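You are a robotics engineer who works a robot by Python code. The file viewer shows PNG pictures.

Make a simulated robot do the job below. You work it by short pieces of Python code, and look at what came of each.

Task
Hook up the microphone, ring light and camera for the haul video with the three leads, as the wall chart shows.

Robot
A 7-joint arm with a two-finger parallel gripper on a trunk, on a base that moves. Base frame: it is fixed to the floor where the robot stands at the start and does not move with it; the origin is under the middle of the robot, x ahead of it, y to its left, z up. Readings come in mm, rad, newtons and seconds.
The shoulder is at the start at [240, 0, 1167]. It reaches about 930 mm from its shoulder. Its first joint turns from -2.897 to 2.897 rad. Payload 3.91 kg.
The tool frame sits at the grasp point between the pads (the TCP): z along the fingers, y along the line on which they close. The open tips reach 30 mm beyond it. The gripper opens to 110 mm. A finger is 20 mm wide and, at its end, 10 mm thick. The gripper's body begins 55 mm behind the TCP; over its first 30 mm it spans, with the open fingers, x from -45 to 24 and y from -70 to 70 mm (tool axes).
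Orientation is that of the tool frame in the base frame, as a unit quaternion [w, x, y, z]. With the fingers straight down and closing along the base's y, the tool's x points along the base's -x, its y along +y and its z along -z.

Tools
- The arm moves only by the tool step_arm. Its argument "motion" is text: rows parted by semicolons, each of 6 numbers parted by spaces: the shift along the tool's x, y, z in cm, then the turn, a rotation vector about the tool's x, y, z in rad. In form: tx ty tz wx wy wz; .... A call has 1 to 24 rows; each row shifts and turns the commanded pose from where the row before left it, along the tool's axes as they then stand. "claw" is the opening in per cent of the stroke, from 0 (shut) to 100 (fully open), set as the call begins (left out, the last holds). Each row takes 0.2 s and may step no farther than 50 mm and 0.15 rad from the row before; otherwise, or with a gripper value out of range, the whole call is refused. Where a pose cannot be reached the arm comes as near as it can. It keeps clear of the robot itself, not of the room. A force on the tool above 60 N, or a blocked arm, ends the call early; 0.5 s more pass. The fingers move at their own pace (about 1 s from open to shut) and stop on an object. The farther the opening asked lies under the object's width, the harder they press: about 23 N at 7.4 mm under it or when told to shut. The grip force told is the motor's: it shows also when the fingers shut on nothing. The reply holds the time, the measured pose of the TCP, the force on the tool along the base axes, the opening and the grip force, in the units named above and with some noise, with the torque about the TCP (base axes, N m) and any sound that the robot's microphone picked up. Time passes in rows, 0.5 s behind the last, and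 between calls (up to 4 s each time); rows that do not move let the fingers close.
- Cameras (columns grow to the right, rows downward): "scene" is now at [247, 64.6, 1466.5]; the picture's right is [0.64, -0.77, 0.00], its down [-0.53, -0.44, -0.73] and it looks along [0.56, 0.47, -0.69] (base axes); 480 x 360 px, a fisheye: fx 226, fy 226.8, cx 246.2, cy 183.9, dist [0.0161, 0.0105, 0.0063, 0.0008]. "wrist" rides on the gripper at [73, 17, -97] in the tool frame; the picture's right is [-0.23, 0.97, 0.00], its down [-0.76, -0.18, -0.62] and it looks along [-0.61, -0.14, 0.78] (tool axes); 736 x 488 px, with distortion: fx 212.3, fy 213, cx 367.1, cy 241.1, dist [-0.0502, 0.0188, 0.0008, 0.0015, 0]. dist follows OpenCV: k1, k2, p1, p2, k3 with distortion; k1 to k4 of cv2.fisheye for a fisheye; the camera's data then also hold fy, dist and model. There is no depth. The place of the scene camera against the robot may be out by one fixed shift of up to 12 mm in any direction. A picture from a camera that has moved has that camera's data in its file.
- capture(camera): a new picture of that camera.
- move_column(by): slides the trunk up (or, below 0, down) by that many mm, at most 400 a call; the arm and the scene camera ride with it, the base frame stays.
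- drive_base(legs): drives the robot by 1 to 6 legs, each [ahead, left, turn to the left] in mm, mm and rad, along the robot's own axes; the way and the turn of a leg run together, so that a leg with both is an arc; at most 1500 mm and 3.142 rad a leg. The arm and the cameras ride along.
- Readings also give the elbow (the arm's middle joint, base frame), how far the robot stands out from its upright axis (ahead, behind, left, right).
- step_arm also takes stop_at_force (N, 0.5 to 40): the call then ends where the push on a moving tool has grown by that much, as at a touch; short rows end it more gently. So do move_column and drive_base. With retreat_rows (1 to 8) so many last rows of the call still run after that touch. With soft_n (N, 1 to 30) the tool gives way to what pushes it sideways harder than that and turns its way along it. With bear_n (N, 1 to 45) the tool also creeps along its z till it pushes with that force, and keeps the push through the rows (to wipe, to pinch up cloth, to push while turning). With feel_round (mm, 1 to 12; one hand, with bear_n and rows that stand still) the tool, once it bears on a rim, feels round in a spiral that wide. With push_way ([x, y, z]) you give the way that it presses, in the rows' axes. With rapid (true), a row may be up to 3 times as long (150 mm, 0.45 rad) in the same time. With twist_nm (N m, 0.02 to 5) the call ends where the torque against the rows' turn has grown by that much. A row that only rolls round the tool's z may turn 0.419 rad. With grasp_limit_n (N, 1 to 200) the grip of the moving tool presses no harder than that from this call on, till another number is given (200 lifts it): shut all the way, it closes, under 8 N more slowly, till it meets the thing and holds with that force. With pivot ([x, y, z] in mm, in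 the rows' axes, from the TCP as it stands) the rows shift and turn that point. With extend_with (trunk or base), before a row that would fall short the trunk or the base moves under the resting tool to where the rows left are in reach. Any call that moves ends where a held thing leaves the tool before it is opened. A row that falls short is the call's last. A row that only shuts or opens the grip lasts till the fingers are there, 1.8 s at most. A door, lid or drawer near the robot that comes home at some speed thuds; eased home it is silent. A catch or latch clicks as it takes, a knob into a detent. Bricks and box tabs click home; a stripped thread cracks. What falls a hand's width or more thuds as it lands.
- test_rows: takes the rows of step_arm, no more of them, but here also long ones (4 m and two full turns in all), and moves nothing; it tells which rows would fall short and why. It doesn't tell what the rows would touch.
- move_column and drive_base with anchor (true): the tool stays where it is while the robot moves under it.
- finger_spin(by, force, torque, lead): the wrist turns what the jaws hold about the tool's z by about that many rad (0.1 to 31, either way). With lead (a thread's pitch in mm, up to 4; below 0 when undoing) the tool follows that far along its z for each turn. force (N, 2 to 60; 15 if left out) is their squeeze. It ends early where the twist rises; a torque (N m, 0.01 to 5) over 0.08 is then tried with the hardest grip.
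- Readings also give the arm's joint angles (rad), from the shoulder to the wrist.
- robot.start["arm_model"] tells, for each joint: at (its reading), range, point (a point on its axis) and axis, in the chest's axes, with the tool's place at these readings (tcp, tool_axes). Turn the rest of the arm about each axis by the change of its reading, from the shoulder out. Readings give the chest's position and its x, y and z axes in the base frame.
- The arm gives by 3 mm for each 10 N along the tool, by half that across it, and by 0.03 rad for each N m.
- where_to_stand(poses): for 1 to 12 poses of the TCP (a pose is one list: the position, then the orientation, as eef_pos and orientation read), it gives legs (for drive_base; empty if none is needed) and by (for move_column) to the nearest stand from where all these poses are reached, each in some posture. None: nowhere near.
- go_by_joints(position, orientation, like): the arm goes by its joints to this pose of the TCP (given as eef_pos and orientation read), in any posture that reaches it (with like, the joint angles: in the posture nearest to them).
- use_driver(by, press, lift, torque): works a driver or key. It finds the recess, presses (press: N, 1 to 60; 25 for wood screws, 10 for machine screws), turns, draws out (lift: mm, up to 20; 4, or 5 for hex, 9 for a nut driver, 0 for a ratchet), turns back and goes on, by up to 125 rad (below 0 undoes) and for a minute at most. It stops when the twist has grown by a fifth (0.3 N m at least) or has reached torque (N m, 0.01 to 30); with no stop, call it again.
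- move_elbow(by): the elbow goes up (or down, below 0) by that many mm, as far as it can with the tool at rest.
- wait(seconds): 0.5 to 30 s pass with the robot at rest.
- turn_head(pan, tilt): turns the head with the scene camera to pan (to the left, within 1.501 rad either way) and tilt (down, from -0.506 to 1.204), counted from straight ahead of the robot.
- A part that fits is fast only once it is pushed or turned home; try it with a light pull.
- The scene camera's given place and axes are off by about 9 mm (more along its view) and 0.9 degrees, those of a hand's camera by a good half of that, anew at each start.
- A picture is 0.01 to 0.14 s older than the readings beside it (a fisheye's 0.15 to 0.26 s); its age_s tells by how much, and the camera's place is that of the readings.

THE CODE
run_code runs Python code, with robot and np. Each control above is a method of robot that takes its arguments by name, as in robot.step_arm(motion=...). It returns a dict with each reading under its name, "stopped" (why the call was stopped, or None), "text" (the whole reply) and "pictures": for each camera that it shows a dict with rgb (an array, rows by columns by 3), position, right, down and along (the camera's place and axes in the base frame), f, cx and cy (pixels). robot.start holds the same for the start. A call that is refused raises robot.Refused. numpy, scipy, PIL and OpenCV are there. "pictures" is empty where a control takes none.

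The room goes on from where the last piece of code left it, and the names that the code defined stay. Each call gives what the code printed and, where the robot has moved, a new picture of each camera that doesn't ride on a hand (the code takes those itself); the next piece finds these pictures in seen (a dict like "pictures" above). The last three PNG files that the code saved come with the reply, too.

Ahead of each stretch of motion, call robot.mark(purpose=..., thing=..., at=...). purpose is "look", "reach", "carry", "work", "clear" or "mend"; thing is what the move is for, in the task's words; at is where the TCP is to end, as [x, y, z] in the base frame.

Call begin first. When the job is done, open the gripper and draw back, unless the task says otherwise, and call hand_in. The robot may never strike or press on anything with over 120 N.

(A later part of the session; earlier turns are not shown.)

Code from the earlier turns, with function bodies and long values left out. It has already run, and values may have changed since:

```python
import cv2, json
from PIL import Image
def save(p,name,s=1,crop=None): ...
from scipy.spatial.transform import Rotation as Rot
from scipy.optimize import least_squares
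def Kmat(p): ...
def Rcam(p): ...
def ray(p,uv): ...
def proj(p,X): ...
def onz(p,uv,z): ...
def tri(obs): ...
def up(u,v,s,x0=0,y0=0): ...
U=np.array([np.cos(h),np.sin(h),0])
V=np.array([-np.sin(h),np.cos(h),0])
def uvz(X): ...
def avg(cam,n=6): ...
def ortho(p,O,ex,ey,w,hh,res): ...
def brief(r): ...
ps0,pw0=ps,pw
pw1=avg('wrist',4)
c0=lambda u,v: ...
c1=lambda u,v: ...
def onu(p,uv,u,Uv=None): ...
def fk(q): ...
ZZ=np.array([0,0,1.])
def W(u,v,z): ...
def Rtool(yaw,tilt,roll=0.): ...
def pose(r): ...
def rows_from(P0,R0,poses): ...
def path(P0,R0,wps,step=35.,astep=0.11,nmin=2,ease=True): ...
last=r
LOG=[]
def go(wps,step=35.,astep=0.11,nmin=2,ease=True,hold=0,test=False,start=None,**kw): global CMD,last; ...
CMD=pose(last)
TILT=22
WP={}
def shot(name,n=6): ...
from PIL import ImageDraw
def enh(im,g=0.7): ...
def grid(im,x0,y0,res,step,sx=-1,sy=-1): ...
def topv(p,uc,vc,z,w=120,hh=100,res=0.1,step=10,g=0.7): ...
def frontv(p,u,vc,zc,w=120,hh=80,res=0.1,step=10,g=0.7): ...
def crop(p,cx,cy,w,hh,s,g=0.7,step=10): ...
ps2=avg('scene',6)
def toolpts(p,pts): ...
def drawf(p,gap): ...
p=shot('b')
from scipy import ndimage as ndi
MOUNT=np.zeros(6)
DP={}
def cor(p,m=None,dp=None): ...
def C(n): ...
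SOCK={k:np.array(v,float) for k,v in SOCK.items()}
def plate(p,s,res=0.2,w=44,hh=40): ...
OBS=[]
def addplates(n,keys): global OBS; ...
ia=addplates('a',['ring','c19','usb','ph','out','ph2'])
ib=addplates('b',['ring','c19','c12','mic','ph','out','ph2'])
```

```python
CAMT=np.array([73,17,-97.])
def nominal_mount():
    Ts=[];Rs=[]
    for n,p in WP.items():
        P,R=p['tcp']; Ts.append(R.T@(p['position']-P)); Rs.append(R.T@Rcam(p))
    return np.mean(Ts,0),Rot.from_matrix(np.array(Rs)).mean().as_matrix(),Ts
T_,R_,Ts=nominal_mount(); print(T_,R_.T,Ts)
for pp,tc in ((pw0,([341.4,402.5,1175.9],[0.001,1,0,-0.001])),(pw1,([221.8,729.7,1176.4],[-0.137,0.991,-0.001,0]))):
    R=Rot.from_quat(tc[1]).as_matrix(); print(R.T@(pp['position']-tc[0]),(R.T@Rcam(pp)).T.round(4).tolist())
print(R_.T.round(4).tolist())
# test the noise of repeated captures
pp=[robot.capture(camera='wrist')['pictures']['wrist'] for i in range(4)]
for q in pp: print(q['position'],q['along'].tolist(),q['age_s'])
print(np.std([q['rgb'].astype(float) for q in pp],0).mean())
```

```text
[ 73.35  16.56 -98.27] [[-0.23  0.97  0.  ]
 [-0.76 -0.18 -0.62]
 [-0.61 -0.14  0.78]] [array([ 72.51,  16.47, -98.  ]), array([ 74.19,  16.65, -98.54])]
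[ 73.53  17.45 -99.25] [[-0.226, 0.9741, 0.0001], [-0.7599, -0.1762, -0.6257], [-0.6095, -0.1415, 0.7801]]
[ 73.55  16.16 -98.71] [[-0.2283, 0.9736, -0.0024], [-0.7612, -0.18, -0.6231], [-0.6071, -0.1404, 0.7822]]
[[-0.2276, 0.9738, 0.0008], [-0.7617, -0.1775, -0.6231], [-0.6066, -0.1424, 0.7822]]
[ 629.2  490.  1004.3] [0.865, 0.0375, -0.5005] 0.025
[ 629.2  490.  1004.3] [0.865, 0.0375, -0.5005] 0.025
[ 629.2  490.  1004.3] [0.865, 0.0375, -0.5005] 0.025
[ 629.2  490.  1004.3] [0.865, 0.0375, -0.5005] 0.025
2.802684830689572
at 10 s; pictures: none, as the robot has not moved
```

```python
TC=dict(WP['b']); TC['position']=np.array([73.4,16.7,-98.3]); TC['right'],TC['down'],TC['along']=R_.T; TC['name']='tool'
FOBS=[((10,33.1,30),(411.3,189.6)),((10,-33.1,30),(314.7,209.2)),((-10,-33.1,30),(322.3,231.5)),
      ((10,55,30),(446.3,182.5)),((-10,55,30),(446.3,209.5)),((10,-55,30),(286.5,216)),((-10,-55,30),(296.8,236.8)),
      ((10,14.8,30),(383.2,195.2)),((10,-14.8,30),(339,204.6)),((-10,-14.8,30),(347.2,228))]
PTS={}
def ba(verbose=True,same_h=0.3,line=0.7):
    global MOUNT,DP
    names=sorted({o[0] for o in OBS}); feats=sorted({o[1] for o in OBS})
    X0=[SOCK[k] if k in SOCK else PTS[k] for k in feats]
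    x0=np.r_[MOUNT,np.concatenate([DP.get(n,np.zeros(6)) for n in names]),np.ravel(X0)]
    si=[i for i,k in enumerate(feats) if k in SOCK]
    def res(x,split=False):
        m=x[:6]; d=x[6:6+6*len(names)].reshape(-1,6); X=x[6+6*len(names):].reshape(-1,3)
        out=[]
        for i,n in enumerate(names):
            p=cor(WP[n],m,d[i]); ob=[o for o in OBS if o[0]==n]
            Xw=np.array([W(*X[feats.index(o[1])]) for o in ob])
            out.append(((proj(p,Xw)-np.array([o[2] for o in ob]))/np.array([o[3] for o in ob])[:,None]).ravel())
        f=((proj(cor(TC,m,np.zeros(6)),np.array([o[0] for o in FOBS],float))-np.array([o[1] for o in FOBS]))/0.8).ravel()
        S=X[si]; A=np.c_[np.ones(len(S)),S[:,1]]; lu=S[:,0]-A@np.linalg.lstsq(A,S[:,0],rcond=None)[0]
        pr=np.r_[m[:3]/3.5,m[3:]/0.007,(d/np.array([.5,.5,.5,.002,.002,.002])).ravel(),(S[:,2]-S[:,2].mean())/same_h,lu/line,((X-np.array(X0))/50).ravel()]
        if split: return out,f
        return np.r_[np.concatenate(out),f,pr]
    s=least_squares(res,x0,loss='soft_l1',f_scale=2.,x_scale=np.r_[np.tile([1,1,1,.005,.005,.005],1+len(names)),np.ones(3*len(feats))])
    x=s.x; MOUNT=x[:6]; d=x[6:6+6*len(names)].reshape(-1,6); X=x[6+6*len(names):].reshape(-1,3)
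    cov=np.linalg.inv(s.jac.T@s.jac); sd=np.sqrt(np.diag(cov))
    for i,n in enumerate(names): DP[n]=d[i]
    for i,k in enumerate(feats): (SOCK if k in SOCK else PTS)[k]=X[i]
    if verbose:
        print('mount',MOUNT[:3],np.degrees(MOUNT[3:]),'sd',sd[:3],np.degrees(sd[3:6]),'tool cam',cor(TC,MOUNT,np.zeros(6))['position'])
        o,f=res(x,True)
        for i,n in enumerate(names): print(' ',n,d[i][:3],np.degrees(d[i][3:]),'rms',np.sqrt(np.mean(o[i]**2)).round(2))
        print('  fingers',f*0.8)
        for i,k in enumerate(feats): print(' ',k,X[i],sd[6+6*len(names)+3*i:][:3])
def addpt(k,obs,s=0.5):
    global OBS
    OBS=[o for o in OBS if o[1]!=k]
    PTS[k]=uvz(tri([(C(n),uv) for n,uv in obs])[0])
    for n,uv in obs: OBS.append((n,k,np.array(uv,float),s))
addpt('r2tip',[('a',(375.6,184.5)),('b',(371.1,200.7))],.7)
addpt('r1tip',[('a',(408,180.8)),('b',(414,192.7))],.7)
addpt('w2tip',[('a',(433.7,154.3)),('b',(447,156.8))],.7)
addpt('w2bot',[('a',(453.6,120.8)),('b',(475.5,106.5))],.7)
addpt('w2top',[('a',(462.6,132.6)),('b',(490,123))],.7)
addpt('w1bot',[('a',(473.8,141.8)),('b',(505,134.8))],.7)
addpt('w1top',[('a',(480.5,150)),('b',(515.3,146.8))],.7)
ba()
def shelfscan(n1,n2,box,zs):
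    u0,u1,v0,v1=box; out=[]
    for z in zs:
        a,b=[ortho(dict(C(n),rgb=WP[n]['raw'].astype(np.float32)),W(u1,v1,z),-V,-U,v1-v0,u1-u0,0.7).mean(2) for n in (n1,n2)]
        a,b=[ndi.gaussian_filter(x,1.5)-ndi.gaussian_filter(x,8) for x in (a,b)]
        out.append(np.corrcoef(a[12:-12,12:-12].ravel(),b[12:-12,12:-12].ravel())[0,1])
    return np.array(out)
zs=np.arange(860,886,2.)
print(zs); print(shelfscan('a','b',(790,890,150,255),zs)); print(shelfscan('a','b',(780,850,260,345),zs))
```

```text
mount [ 2.57 -1.19  1.  ] [ 0.05 -0.03 -0.4 ] sd [0.77 0.86 0.69] [0.33 0.28 0.2 ] tool cam [ 73.12  19.27 -96.78]
  a [-0.13 -0.16  0.01] [ 0.04 -0.02 -0.03] rms 0.29
  b [ 0.14  0.15 -0.02] [-0.03  0.01  0.03] rms 0.26
  fingers [-0.15 -0.2  -0.49  0.12  1.86  0.86 -0.36 -0.03 -0.3   0.11 -1.27 -0.53  0.25  0.72 -0.17 -0.13  0.64 -0.6   0.65 -0.12]
  c12 [927.14 330.31 895.79] [2.36 0.82 1.7 ]
  c19 [927.67 376.34 895.79] [2.43 1.21 1.7 ]
  mic [924.95 141.08 895.78] [2.4  1.87 1.7 ]
  out [923.12  -8.75 895.89] [2.8  3.78 1.7 ]
  ph [924.41  95.69 895.73] [2.47 2.35 1.7 ]
  ph2 [923.   -54.39 895.75] [2.98 4.49 1.7 ]
  r1tip [903.77 313.9  863.86] [10.83  1.32  9.68]
  r2tip [893.46 272.79 869.06] [7.59 1.4  6.97]
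  ring [929.08 496.3  895.8 ] [2.76 2.7  1.69]
  usb [926.57 284.52 895.78] [2.3  0.78 1.71]
  w1bot [873.08 393.07 853.95] [ 9.28  6.22 10.56]
  w1top [877.34 397.44 865.31] [8.07 5.5  8.31]
  w2bot [843.58 367.26 850.28] [10.8   6.62 15.85]
  w2tip [871.5  344.64 862.66] [16.26  5.41 17.81]
  w2top [849.87 373.34 864.2 ] [ 9.4   5.96 11.98]
[860. 862. 864. 866. 868. 870. 872. 874. 876. 878. 880. 882. 884.]
[0.92 0.92 0.92 0.91 0.9  0.85 0.78 0.71 0.6  0.49 0.41 0.35 0.31]
[0.93 0.95 0.97 0.97 0.95 0.93 0.89 0.85 0.8  0.74 0.68 0.63 0.6 ]
at 10 s; pictures: none, as the robot has not moved
```

```python
def redmask(im): 
    im=im.astype(float); return im[...,0]-(im[...,1]+im[...,2])/2
def centerline(p,z,u0,u1,vc,f=redmask,w=24,res=0.2,du=2):
    im=ortho(p,W(u1,vc+w/2,z),-V,-U,w,u1-u0,res); m=f(im); out=[]
    for i in range(0,m.shape[0],int(du/res)):
        row=m[i]; t=(row.max()+np.percentile(m,20))/2; k=np.where(row>t)[0]
        out.append((u1-(i+.5)*res,vc+w/2-(k.mean()+.5)*res if len(k) else np.nan,len(k)*res,row.max()))
    return np.array(out)
cl=centerline(C('b'),869.5,846,892,275); print(cl)
k=(cl[:,0]>860)&(cl[:,0]<880); co=np.polyfit(cl[k,0],cl[k,1],1); print('yaw',np.degrees(np.arctan(co[0])),'v at 868',np.polyval(co,868))
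yaw=float(np.degrees(np.arctan(co[0])))
tg=W(858,np.polyval(co,858),903)
robot.mark(purpose='reach',thing='red lead, right plug',at=list(map(float,tg-ZZ*6)))
r=go([(tg,Rtool(yaw,TILT))],step=18)
p=shot('c')
save(p['rgb'][::-1,::-1],'w.png',2)
save(np.hstack([topv(C(n),870,277,869.5,50,70,0.1,5) for n in 'abc']),'top.png')
zs=np.arange(858,872,1.)
print(zs); print(shelfscan('a','c',(800,890,150,245),zs)); print(shelfscan('b','c',(800,890,150,245),zs))
```

```text
[[891.9   nan   0.    9.5]
 [889.9   nan   0.   10.5]
 [887.9 273.6   8.   21.5]
 [885.9 273.7   9.   47.5]
 [883.9 273.9   9.8  68. ]
 [881.9 274.2  10.8  74. ]
 [879.9 274.5  11.   75.5]
 [877.9 274.5  11.   77.5]
 [875.9 274.8  11.2  79. ]
 [873.9 274.9  11.   80. ]
 [871.9 275.1  11.   80. ]
 [869.9 275.3  11.4  80.5]
 [867.9 275.5  11.4  81. ]
 [865.9 275.6  11.2  80.5]
 [863.9 275.8  11.2  81.5]
 [861.9 275.9  11.4  82. ]
 [859.9 276.   11.6  80. ]
 [857.9 276.1  11.8  78. ]
 [855.9 276.3  11.4  77.5]
 [853.9 276.5   9.   81.5]
 [851.9 276.7   6.6  83. ]
 [849.9 276.9   5.8  85. ]
 [847.9 277.1   5.4  86.5]]
yaw -4.798125191046699 v at 868 275.4334242424243
t 11.2 stopped None pos [749.2, 499.1, 900.2] uvz [857.13 275.19 900.2 ] q [0.188, -0.096, 0.977, 0.02] F [0.1, 0.4, 0.1] T [-0.03, -0.01, 0.01] gap 29.2 grip 0.1
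  n 3 err uvz [-0.87 -1.08 -2.8 ] ang [0.19 0.18 0.18] q [0.862, 1.449, -1.686, 1.89, -2.072, 1.339, -1.967] elbow [ 569.25  -11.51 1121.4 ]
  >> ["joints allow a turn about the tool's z of: [5.585, -1.222]"]
[858. 859. 860. 861. 862. 863. 864. 865. 866. 867. 868. 869. 870. 871.]
[0.56 0.56 0.55 0.54 0.53 0.51 0.5  0.48 0.46 0.43 0.41 0.39 0.38 0.35]
[0.62 0.61 0.59 0.58 0.57 0.56 0.54 0.53 0.52 0.51 0.5  0.48 0.43 0.34]
at 11 s; pictures: scene, w.png, top.png
```

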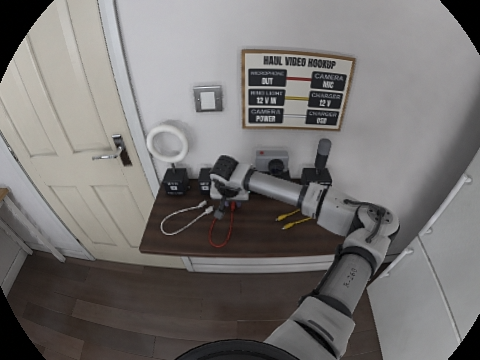

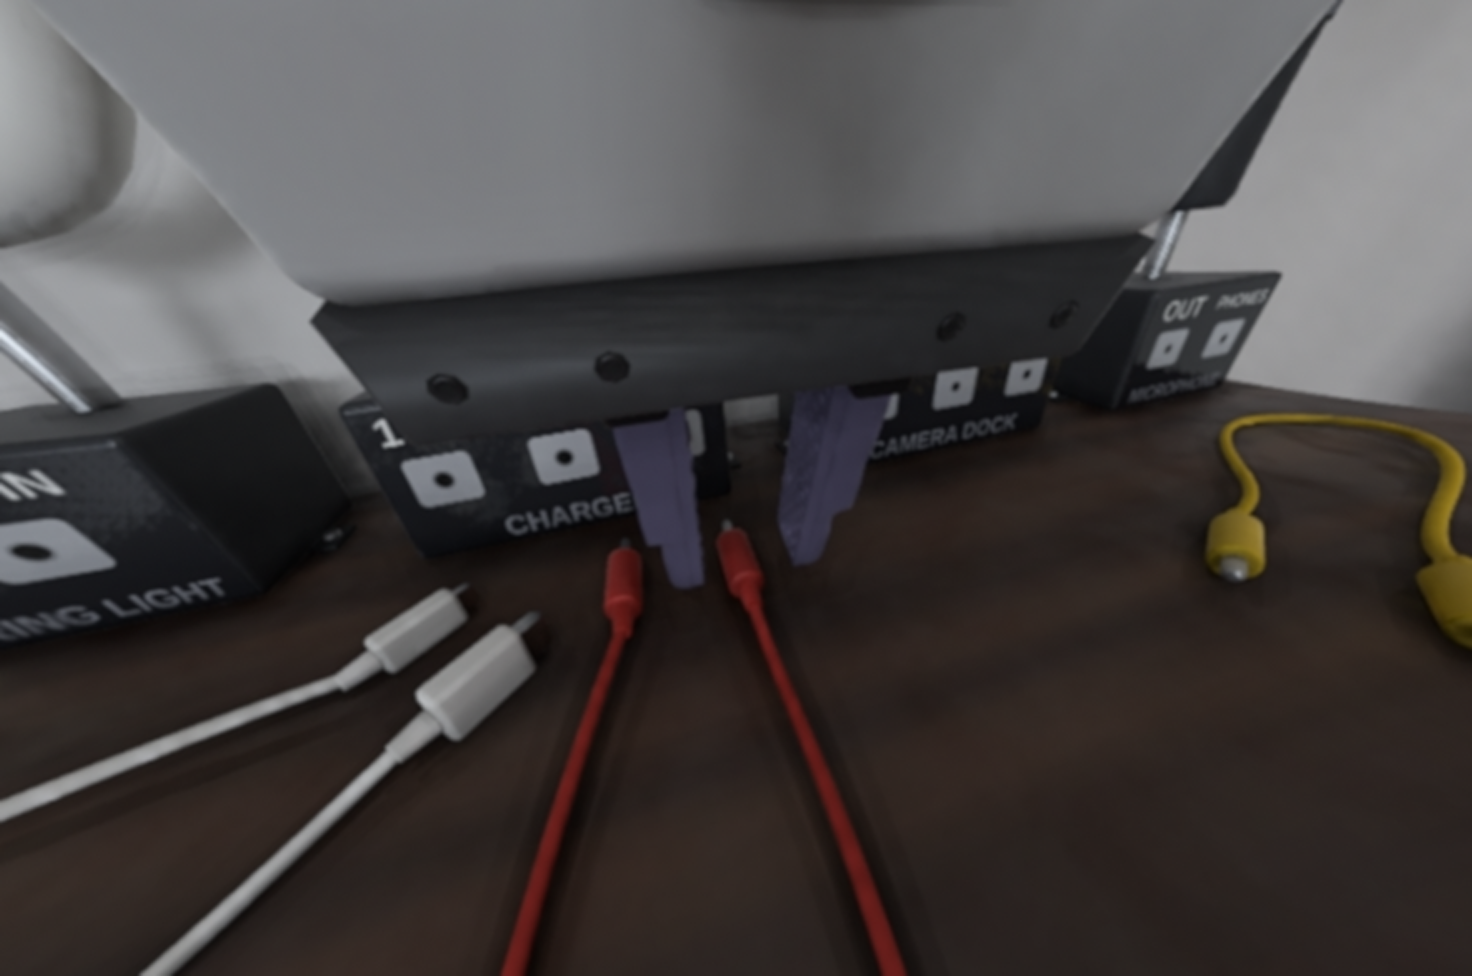

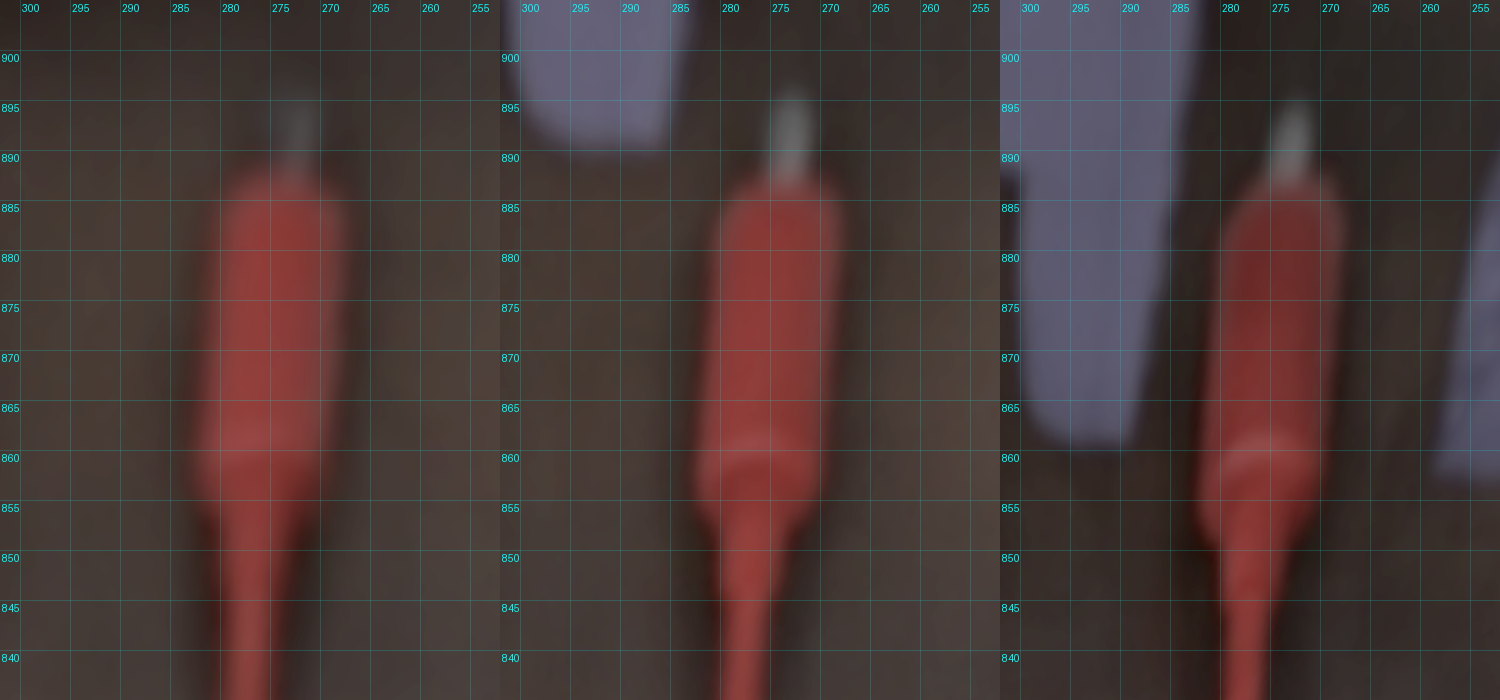

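```python
P,R=pose(last); P0=uvz(P)
r=go([(W(855.7,277.2,898),Rtool(yaw,TILT)),(W(855.7,277.2,890.2),Rtool(yaw,TILT))],start=(P,Rtool(yaw,TILT)),step=1.0,ease=False,stop_at_force=2.5)
print(r['text'])
p=shot('d')
save(topv(C('d'),870,277,869.5,70,70,0.1,5),'top.png')
```

```text
t 13.9 stopped None pos [748.6, 500.2, 892.8] uvz [856.85 276.41 892.8 ] q [0.188, -0.096, 0.977, 0.021] F [0.2, 0.1, -1.2] T [-0.01, 0.04, -0.01] gap 29.2 grip 0.1
  n 12 err uvz [ 1.15 -0.79  2.6 ] ang [0.3  0.16 0.21] q [0.855, 1.44, -1.7, 1.885, -2.087, 1.328, -1.96] elbow [ 572.41   -7.73 1120.  ]
  >> ["joints allow a turn about the tool's z of: [5.585, -1.222]"]
time_s: 13.9
eef_pos: [748.6, 500.2, 892.8]
orientation: [0.188, -0.096, 0.977, 0.021]
wrist_force: [0.2, 0.1, -1.2]
wrist_torque: [-0.01, 0.04, -0.01]
finger_gap: 29.2
gripper_force: 0.1
joint angles: [0.855, 1.44, -1.7, 1.885, -2.087, 1.328, -1.96]
elbow: [552.7, 149.1, 1120.0]
joints allow a turn about the tool's z of: [5.585, -1.222]
trunk travel left (down, up): [-682.0, 0.0]
robot x, y, heading: [0.5, 245.8, 0.275]
stands out: [808.0, 340.0, 340.0, 340.0]
chest position: [136.4, 285.7, 1169.9]
chest axes: [[0.9624, 0.2716, 0.0], [-0.2716, 0.9624, 0.0], [0.0, 0.0, 1.0]]
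head pan, tilt: [-0.002, 0.759]
at 14 s; pictures: scene, top.png
```

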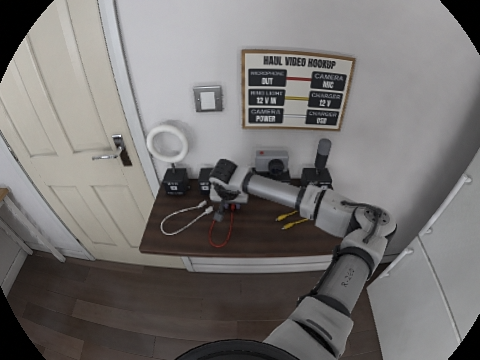

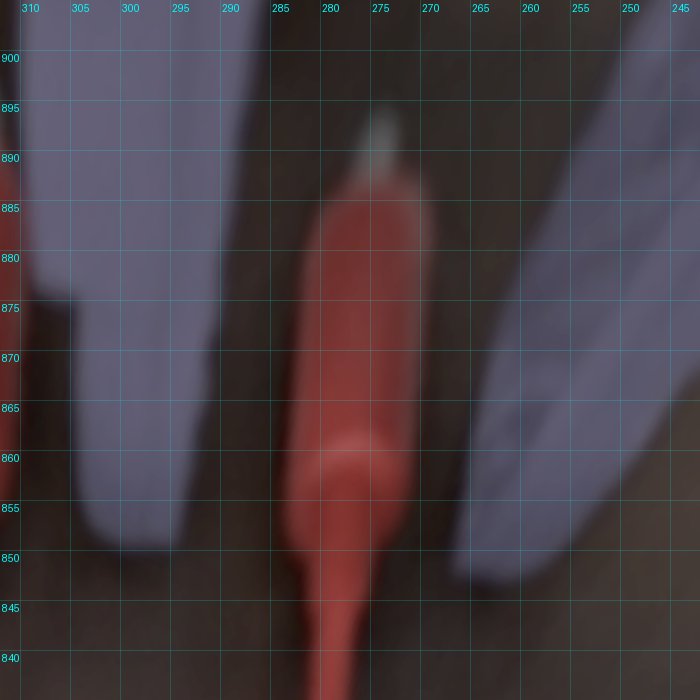

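```python
for r_ in LOG:
    t,Rf,_=fk(r_['joint angles']); A=np.array(r_['chest axes']).T; c=np.array(r_['chest position'])
    print('read',uvz(np.array(r_['eef_pos'])),'fk',uvz(A@t+c),'chest',uvz(c),'elbow',uvz(np.array(r_['elbow'])-(A@_[3]+c)))
for n in 'abcd':
    p=WP[n];P,R=p['tcp']; print(n,R.T@(p['position']-P), uvz(p['position']-R@TC['position']))
ic=addplates('c',['c19','c12','out','ph2']); id_=addplates('d',['c19','out','ph2'])
save(np.hstack([ic,id_]),'pl.png')
ba()
zs=np.arange(852,870,1.)
print(zs); print(shelfscan('a','c',(790,860,160,245),zs)); print(shelfscan('b','d',(790,860,160,245),zs));print(shelfscan('a','d',(790,860,160,245),zs))
```

```text
read [ 800.77  267.82 1000.2 ] fk [800.52 267.77 999.74] chest [ 209.33  237.51 1170.1 ] elbow [ 1.01 -0.03  0.48]
read [843.31 275.58 940.3 ] fk [841.83 275.43 940.72] chest [ 209.21  237.44 1169.9 ] elbow [ 0.31 -4.18 -2.94]
read [857.13 275.19 900.2 ] fk [855.91 274.62 901.15] chest [ 209.43  237.48 1169.9 ] elbow [ 1.4  -0.23 -0.67]
read [856.85 276.41 892.8 ] fk [855.86 277.93 893.25] chest [ 209.33  237.51 1169.9 ] elbow [3.25 1.34 1.59]
a [ 72.51  16.47 -98.  ] [ 801.7   267.59 1000.25]
b [ 74.19  16.65 -98.54] [842.49 275.59 940.23]
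c [ 73.31  15.71 -99.71] [856.62 274.23 901.54]
d [ 74.42  18.36 -98.84] [855.85 278.16 892.93]
c c19 [927.67 375.82 895.67] hole-c [ 0.3  -0.27] [24.1 20.6]
c c12 [927.14 329.84 895.61] hole-c [-0.01 -0.28] [24.3 20.7]
c out [923.12  -9.72 895.28] hole-c [-0.41 -0.52] [24.1 19.8]
c ph2 [923.   -55.53 894.95] hole-c [-0.67 -0.49] [24.2 19.8]
d c19 [927.67 377.73 894.11] hole-c [-0.2  1.5] [24.7 17.5]
d out [923.12  -8.02 895.04] hole-c [-0.4  -0.44] [24.  19.7]
d ph2 [923.   -53.56 894.66] hole-c [-0.78 -0.32] [24.1 19.8]
mount [ 2.56 -0.78  1.05] [ 0.21 -0.02 -0.42] sd [0.7  0.74 0.69] [0.28 0.26 0.18] tool cam [ 72.78  19.18 -96.99]
  a [-0.15 -0.16 -0.13] [ 0.05 -0.01 -0.02] rms 0.31
  b [ 0.21 -0.06  0.03] [0.01 0.01 0.02] rms 0.22
  c [ 0.28 -0.35 -0.2 ] [ 0.03  0.04 -0.1 ] rms 0.11
  d [-0.32  0.64  0.3 ] [-0.07 -0.05  0.1 ] rms 0.31
  fingers [-0.15 -0.21 -0.48  0.1   1.85  0.88 -0.38 -0.02 -0.3   0.15 -1.27 -0.56  0.23  0.74 -0.16 -0.14  0.65 -0.62  0.64 -0.09]
  c12 [928.02 330.65 894.66] [1.71 0.61 1.03]
  c19 [928.56 377.01 894.62] [1.8  0.91 1.02]
  mic [925.81 140.46 894.64] [1.65 1.25 1.05]
  out [923.9   -9.84 894.84] [2.07 2.45 1.03]
  ph [925.25  94.91 894.6 ] [1.73 1.52 1.04]
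  ph2 [923.89 -55.8  894.53] [2.27 2.93 1.04]
  r1tip [903.75 314.11 863.2 ] [10.78  1.26  9.67]
  r2tip [893.71 272.87 868.21] [7.5  1.32 6.91]
  ring [929.95 497.72 894.67] [2.27 2.08 1.04]
  usb [927.43 284.67 894.63] [1.6  0.64 1.05]
  w1bot [872.8  393.33 853.55] [ 9.15  6.14 10.45]
  w1top [877.41 397.92 864.58] [7.99 5.45 8.24]
  w2bot [843.41 367.55 849.77] [10.63  6.55 15.69]
  w2tip [868.51 343.93 865.31] [15.8   5.28 17.41]
  w2top [849.57 373.53 863.94] [ 9.26  5.89 11.86]
[852. 853. 854. 855. 856. 857. 858. 859. 860. 861. 862. 863. 864. 865. 866. 867. 868. 869.]
[0.87 0.88 0.9  0.91 0.92 0.93 0.93 0.93 0.93 0.92 0.92 0.91 0.9  0.89 0.88 0.87 0.86 0.85]
[0.83 0.85 0.86 0.87 0.89 0.9  0.91 0.92 0.93 0.93 0.94 0.94 0.94 0.93 0.93 0.92 0.91 0.9 ]
[0.83 0.84 0.86 0.88 0.9  0.91 0.92 0.93 0.93 0.93 0.93 0.92 0.91 0.9  0.89 0.88 0.87 0.85]
at 14 s; pictures: pl.png
```

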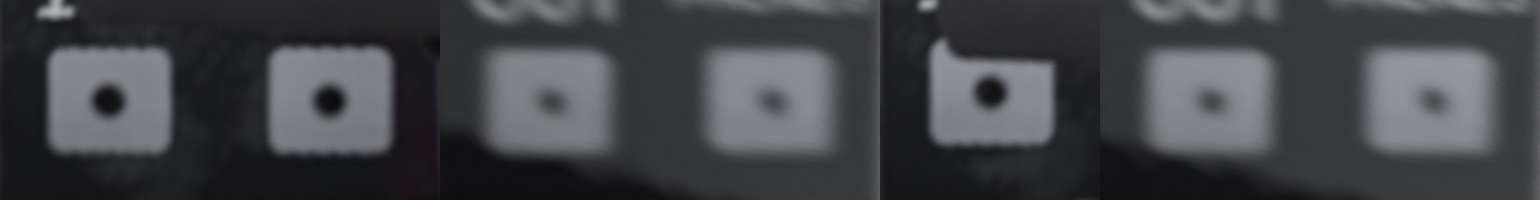

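```python
OBS=[o for o in OBS if not(o[0]=='d' and o[1]=='c19')]; ba(False)
def rel(du,dv,dz,R=None,**kw):
    P0,R0=CMD
    return go([(P0+W(du,dv,dz),R0 if R is None else R)],**kw)
r=rel(2.5,-0.2,-1.5,step=1.0,ease=False,stop_at_force=2.5)
r=rel(0,0,0,nmin=3,claw=0)
print(r['text'])
p=shot('e')
save(crop(p,367,200,140,100,9,step=5),'w.png')
```

```text
t 15.2 stopped stopped in row 3: the force on the tool changed by as much as was asked; the commanded pose now lies on the row's line, as far along as the tool got pos [749.5, 503.1, 892.6] uvz [858.51 278.96 892.6 ] q [0.189, -0.096, 0.977, 0.021] F [1.4, -0.5, -0.3] T [-0.02, -0.04, 0.03] gap 29.2 grip 0.0
  n 3 err uvz [0.31 1.96 3.9 ] ang [0.28 0.05 0.2 ] q [0.852, 1.442, -1.7, 1.878, -2.086, 1.326, -1.962] elbow [ 572.91   -8.5  1118.8 ]
  >> ["joints allow a turn about the tool's z of: [5.585, -1.222]", "stopped in row 3: the force on the tool changed by as much as was asked; the commanded pose now lies on the row's line, as far along as the tool got"]
t 16.9 stopped None pos [749.0, 501.9, 893.8] uvz [857.7  277.94 893.8 ] q [0.19, -0.096, 0.977, 0.021] F [-0.5, -1.0, 4.2] T [0.0, -0.07, -0.01] gap 10.9 grip 23.4
  n 3 err uvz [-0.81 -1.02  1.2 ] ang [-0.02 -0.11 -0.  ] q [0.852, 1.442, -1.7, 1.88, -2.086, 1.326, -1.962] elbow [ 569.18   -9.21 1119.8 ]
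  >> ['mean force: [-0.13, 0.15, 0.12]', "joints allow a turn about the tool's z of: [5.585, -1.222]"]
time_s: 16.9
eef_pos: [749.0, 501.9, 893.8]
orientation: [0.19, -0.096, 0.977, 0.021]
wrist_force: [-0.5, -1.0, 4.2]
mean force: [-0.13, 0.15, 0.12]
wrist_torque: [0.0, -0.07, -0.01]
finger_gap: 10.9
gripper_force: 23.4
joint angles: [0.852, 1.442, -1.7, 1.88, -2.086, 1.326, -1.962]
elbow: [550.0, 146.8, 1119.8]
joints allow a turn about the tool's z of: [5.585, -1.222]
trunk travel left (down, up): [-685.0, -2.0]
robot x, y, heading: [0.5, 245.8, 0.275]
stands out: [809.0, 340.0, 340.0, 340.0]
chest position: [136.1, 285.6, 1170.0]
chest axes: [[0.9624, 0.2715, 0.0003], [-0.2715, 0.9624, 0.0], [-0.0003, -0.0001, 1.0]]
head pan, tilt: [-0.002, 0.759]
at 17 s; pictures: scene, w.png
```

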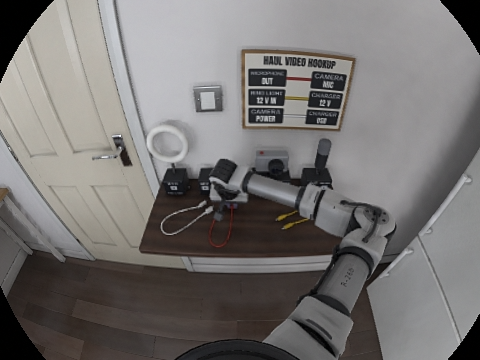

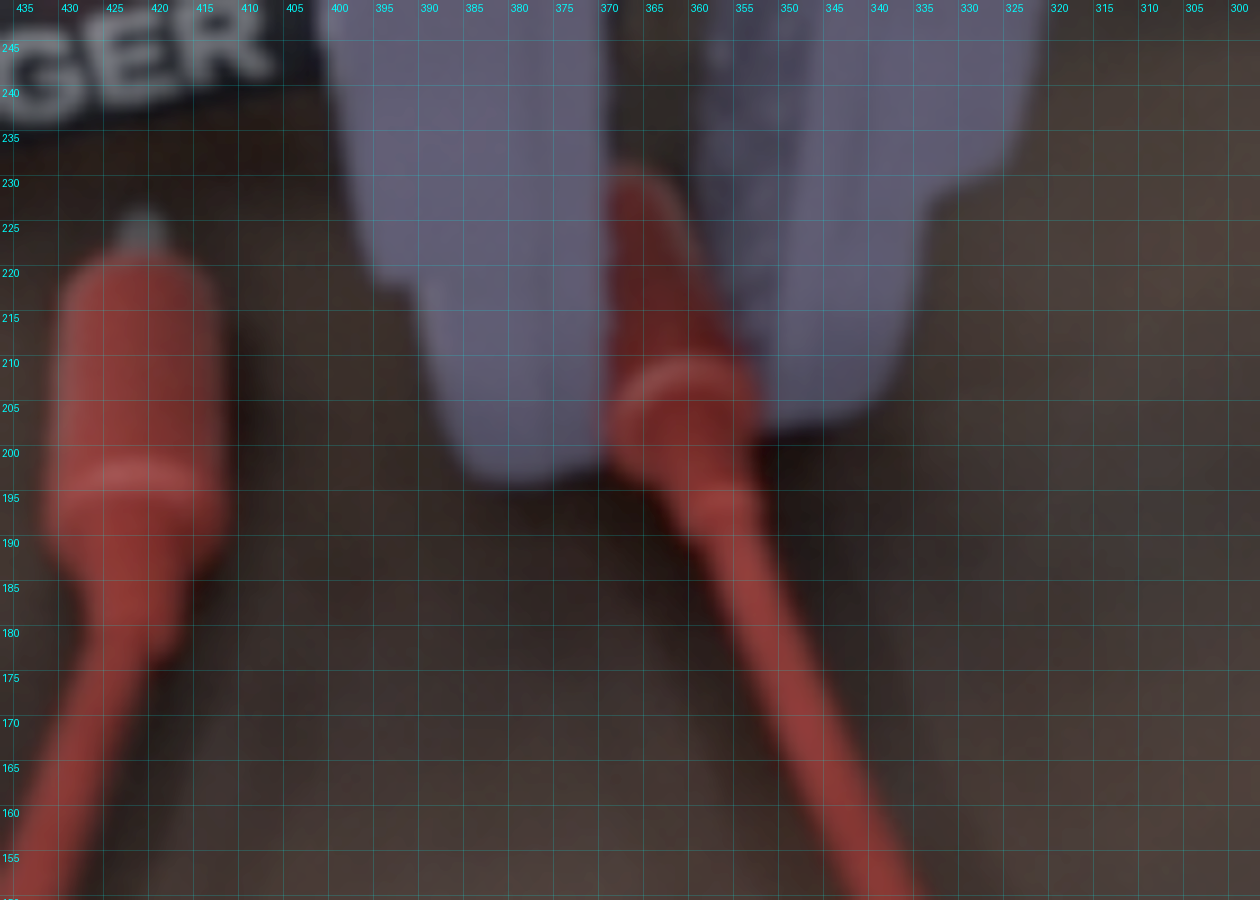

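```python
def fkpose(r):
    t,Rf,_=fk(r['joint angles']); A=np.array(r['chest axes']).T; c=np.array(r['chest position'])
    U_,S_,Vt=np.linalg.svd(A@Rf); return A@t+c,U_@Vt
def TCAM(p=None):
    q=cor(TC,MOUNT,np.zeros(6))
    if p is not None: q['rgb']=p['rgb']; q['raw']=p['raw']
    return q
def circ(c,ax,r,n=48):
    ax=ax/np.linalg.norm(ax); e1=np.cross(ax,[0.1,1,0.03]); e1/=np.linalg.norm(e1); e2=np.cross(ax,e1); t=np.linspace(0,2*np.pi,n+1)[:,None]
    return c+r*(np.cos(t)*e1+np.sin(t)*e2)
def overlay(cam,curves,cx,cy,w,hh,s,g=0.7,col=(255,255,0)):
    im=crop(cam,cx,cy,w,hh,s,g,step=10); I=Image.fromarray(im); d=ImageDraw.Draw(I)
    x0=int(round(cx-w/2));y0=int(round(cy-hh/2))
    for c in curves:
        uv=proj(cam,np.array(c)); d.line([((x0+w-.5-q[0])*s,(y0+hh-.5-q[1])*s) for q in uv],fill=col)
    return np.array(I)
RED=[(-11,2.6),(0,3.6),(0,6),(26,6),(26,1.75),(40,1.75)]
def plugcurves(rear,ax,prof): return [circ(rear+ax*s,ax,r) for s,r in prof]
def axt(pitch,yaw=0.,tilt=TILT):  # plug axis in the tool frame; pitch up and yaw left, degrees
    a=np.radians(tilt-pitch); y=np.radians(yaw); return np.array([-np.cos(a)*np.cos(y),np.sin(y),np.sin(a)*np.cos(y)])
dirw=lambda yaw: W(np.cos(np.radians(yaw)),np.sin(np.radians(yaw)),0)
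def w2t(n,X):  # world to tool frame through the corrected camera
    c=C(n); t=TCAM(); return ((np.array(X)-c['position'])@Rcam(c))@Rcam(t).T+t['position']
def t2w(n,X):
    c=C(n); t=TCAM(); return ((np.array(X)-t['position'])@Rcam(t))@Rcam(c).T+c['position']
rw=W(859.5,277.3,866)
print('rear in tool d',w2t('d',rw),'e',w2t('e',rw))
save(np.hstack([overlay(C('d'),plugcurves(rw,dirw(yaw),RED),362,205,60,70,12),overlay(C('e'),plugcurves(rw,dirw(yaw),RED),362,205,60,70,12)]),'w.png')
save(np.hstack([crop(C('d'),362,205,60,70,12,step=100),crop(C('e'),362,205,60,70,12,step=100)]),'w2.png')
```

```text
rear in tool d [ 6.67 -0.81 26.55] e [ 9.39 -0.41 24.77]
at 17 s; pictures: w.png, w2.png
```

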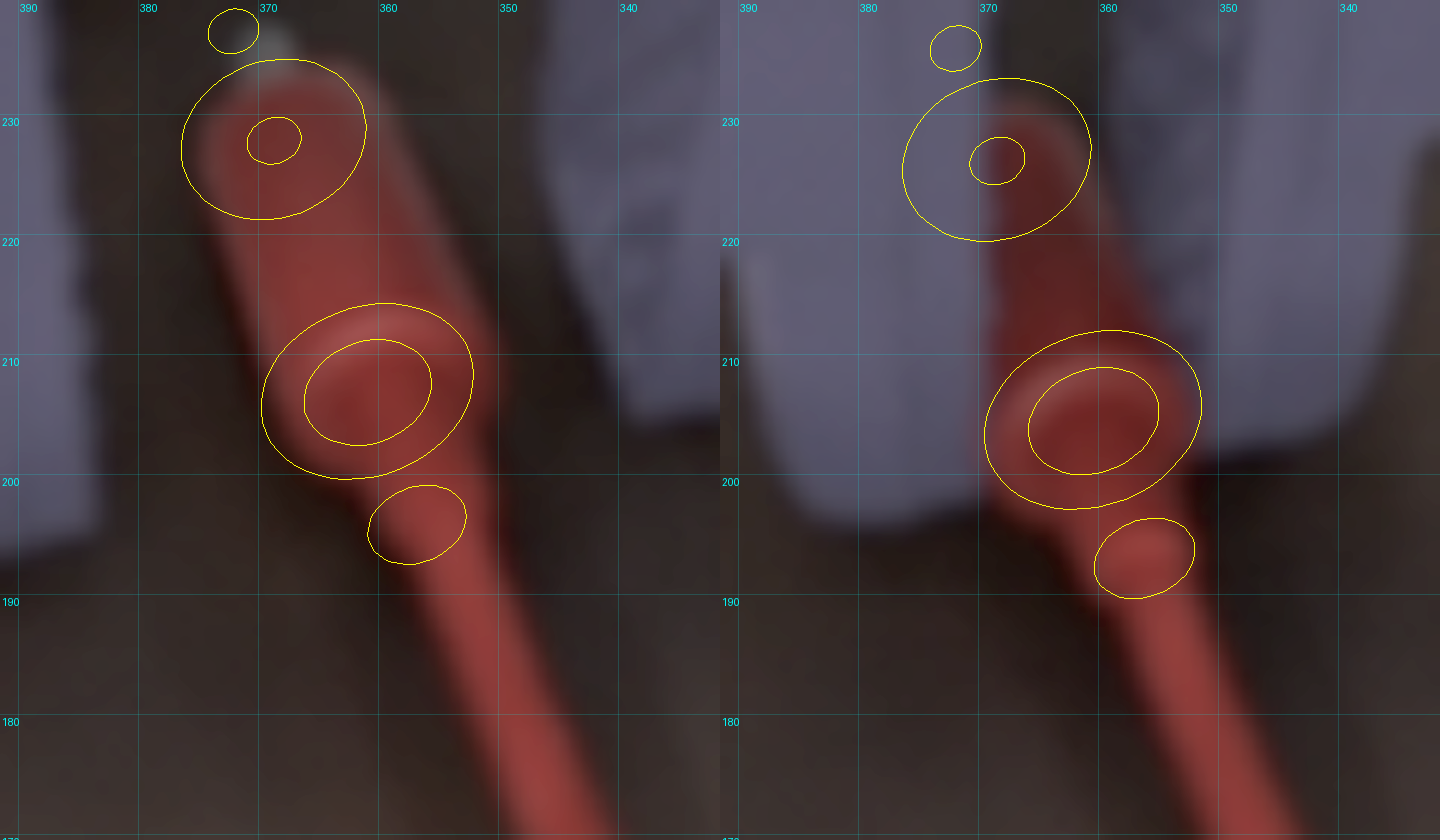

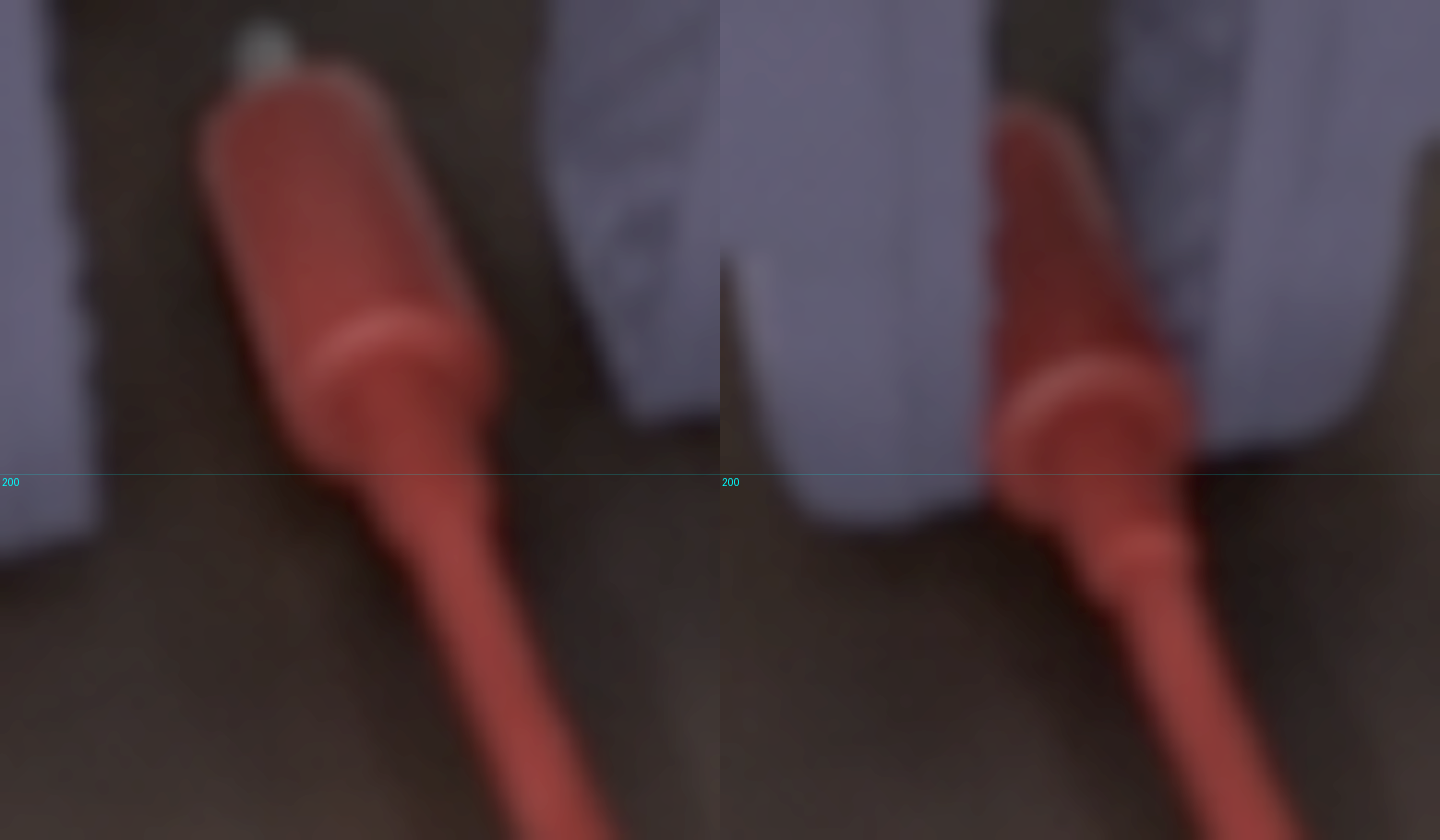

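```python
YAW=-0.7
TIP=np.array([10.0,0,25.2])+39*axt(0)
def tcp_for(tip_uvz,R,tip=None): return W(*tip_uvz)-R@(TIP if tip is None else tip)
R0=Rtool(YAW,TILT)
P,R=fkpose(last); CMD=(P,R)
robot.mark(purpose='carry',thing='red lead to microphone OUT',at=list(map(float,tcp_for(SOCK['out']+[14,0,0],R0))))
r=go([(W(856,262,925),Rtool(-3,TILT)),(W(858,170,940),R0),(W(862,62,928),R0)],step=20)
p=shot('f'); print('fk',uvz(fkpose(last)[0]))
save(p['rgb'][::-1,::-1],'w.png',2)
save(np.hstack([crop(WP[n],362,205,60,70,12,step=10) for n in 'ef']),'w2.png')
save(frontv(C('f'),925,60,900,340,90,0.25,20),'front.png')
```

```text
t 20.4 stopped None pos [811.5, 294.6, 926.4] uvz [861.13  61.45 926.4 ] q [0.189, -0.126, 0.974, 0.023] F [0.3, 0.1, 0.5] T [-0.05, 0.0, 0.0] gap 10.9 grip 22.5
  n 15 err uvz [-0.87 -0.55 -1.6 ] ang [-0.16  0.06 -0.46] q [1.243, 1.492, -1.644, 1.78, -1.88, 1.196, -2.534] elbow [ 459.25  -91.27 1139.6 ]
  >> ["joints allow a turn about the tool's z of: [6.283, -0.524]"]
fk [860.29  61.69 926.03]
at 20 s; pictures: scene, w.png, w2.png, front.png
```

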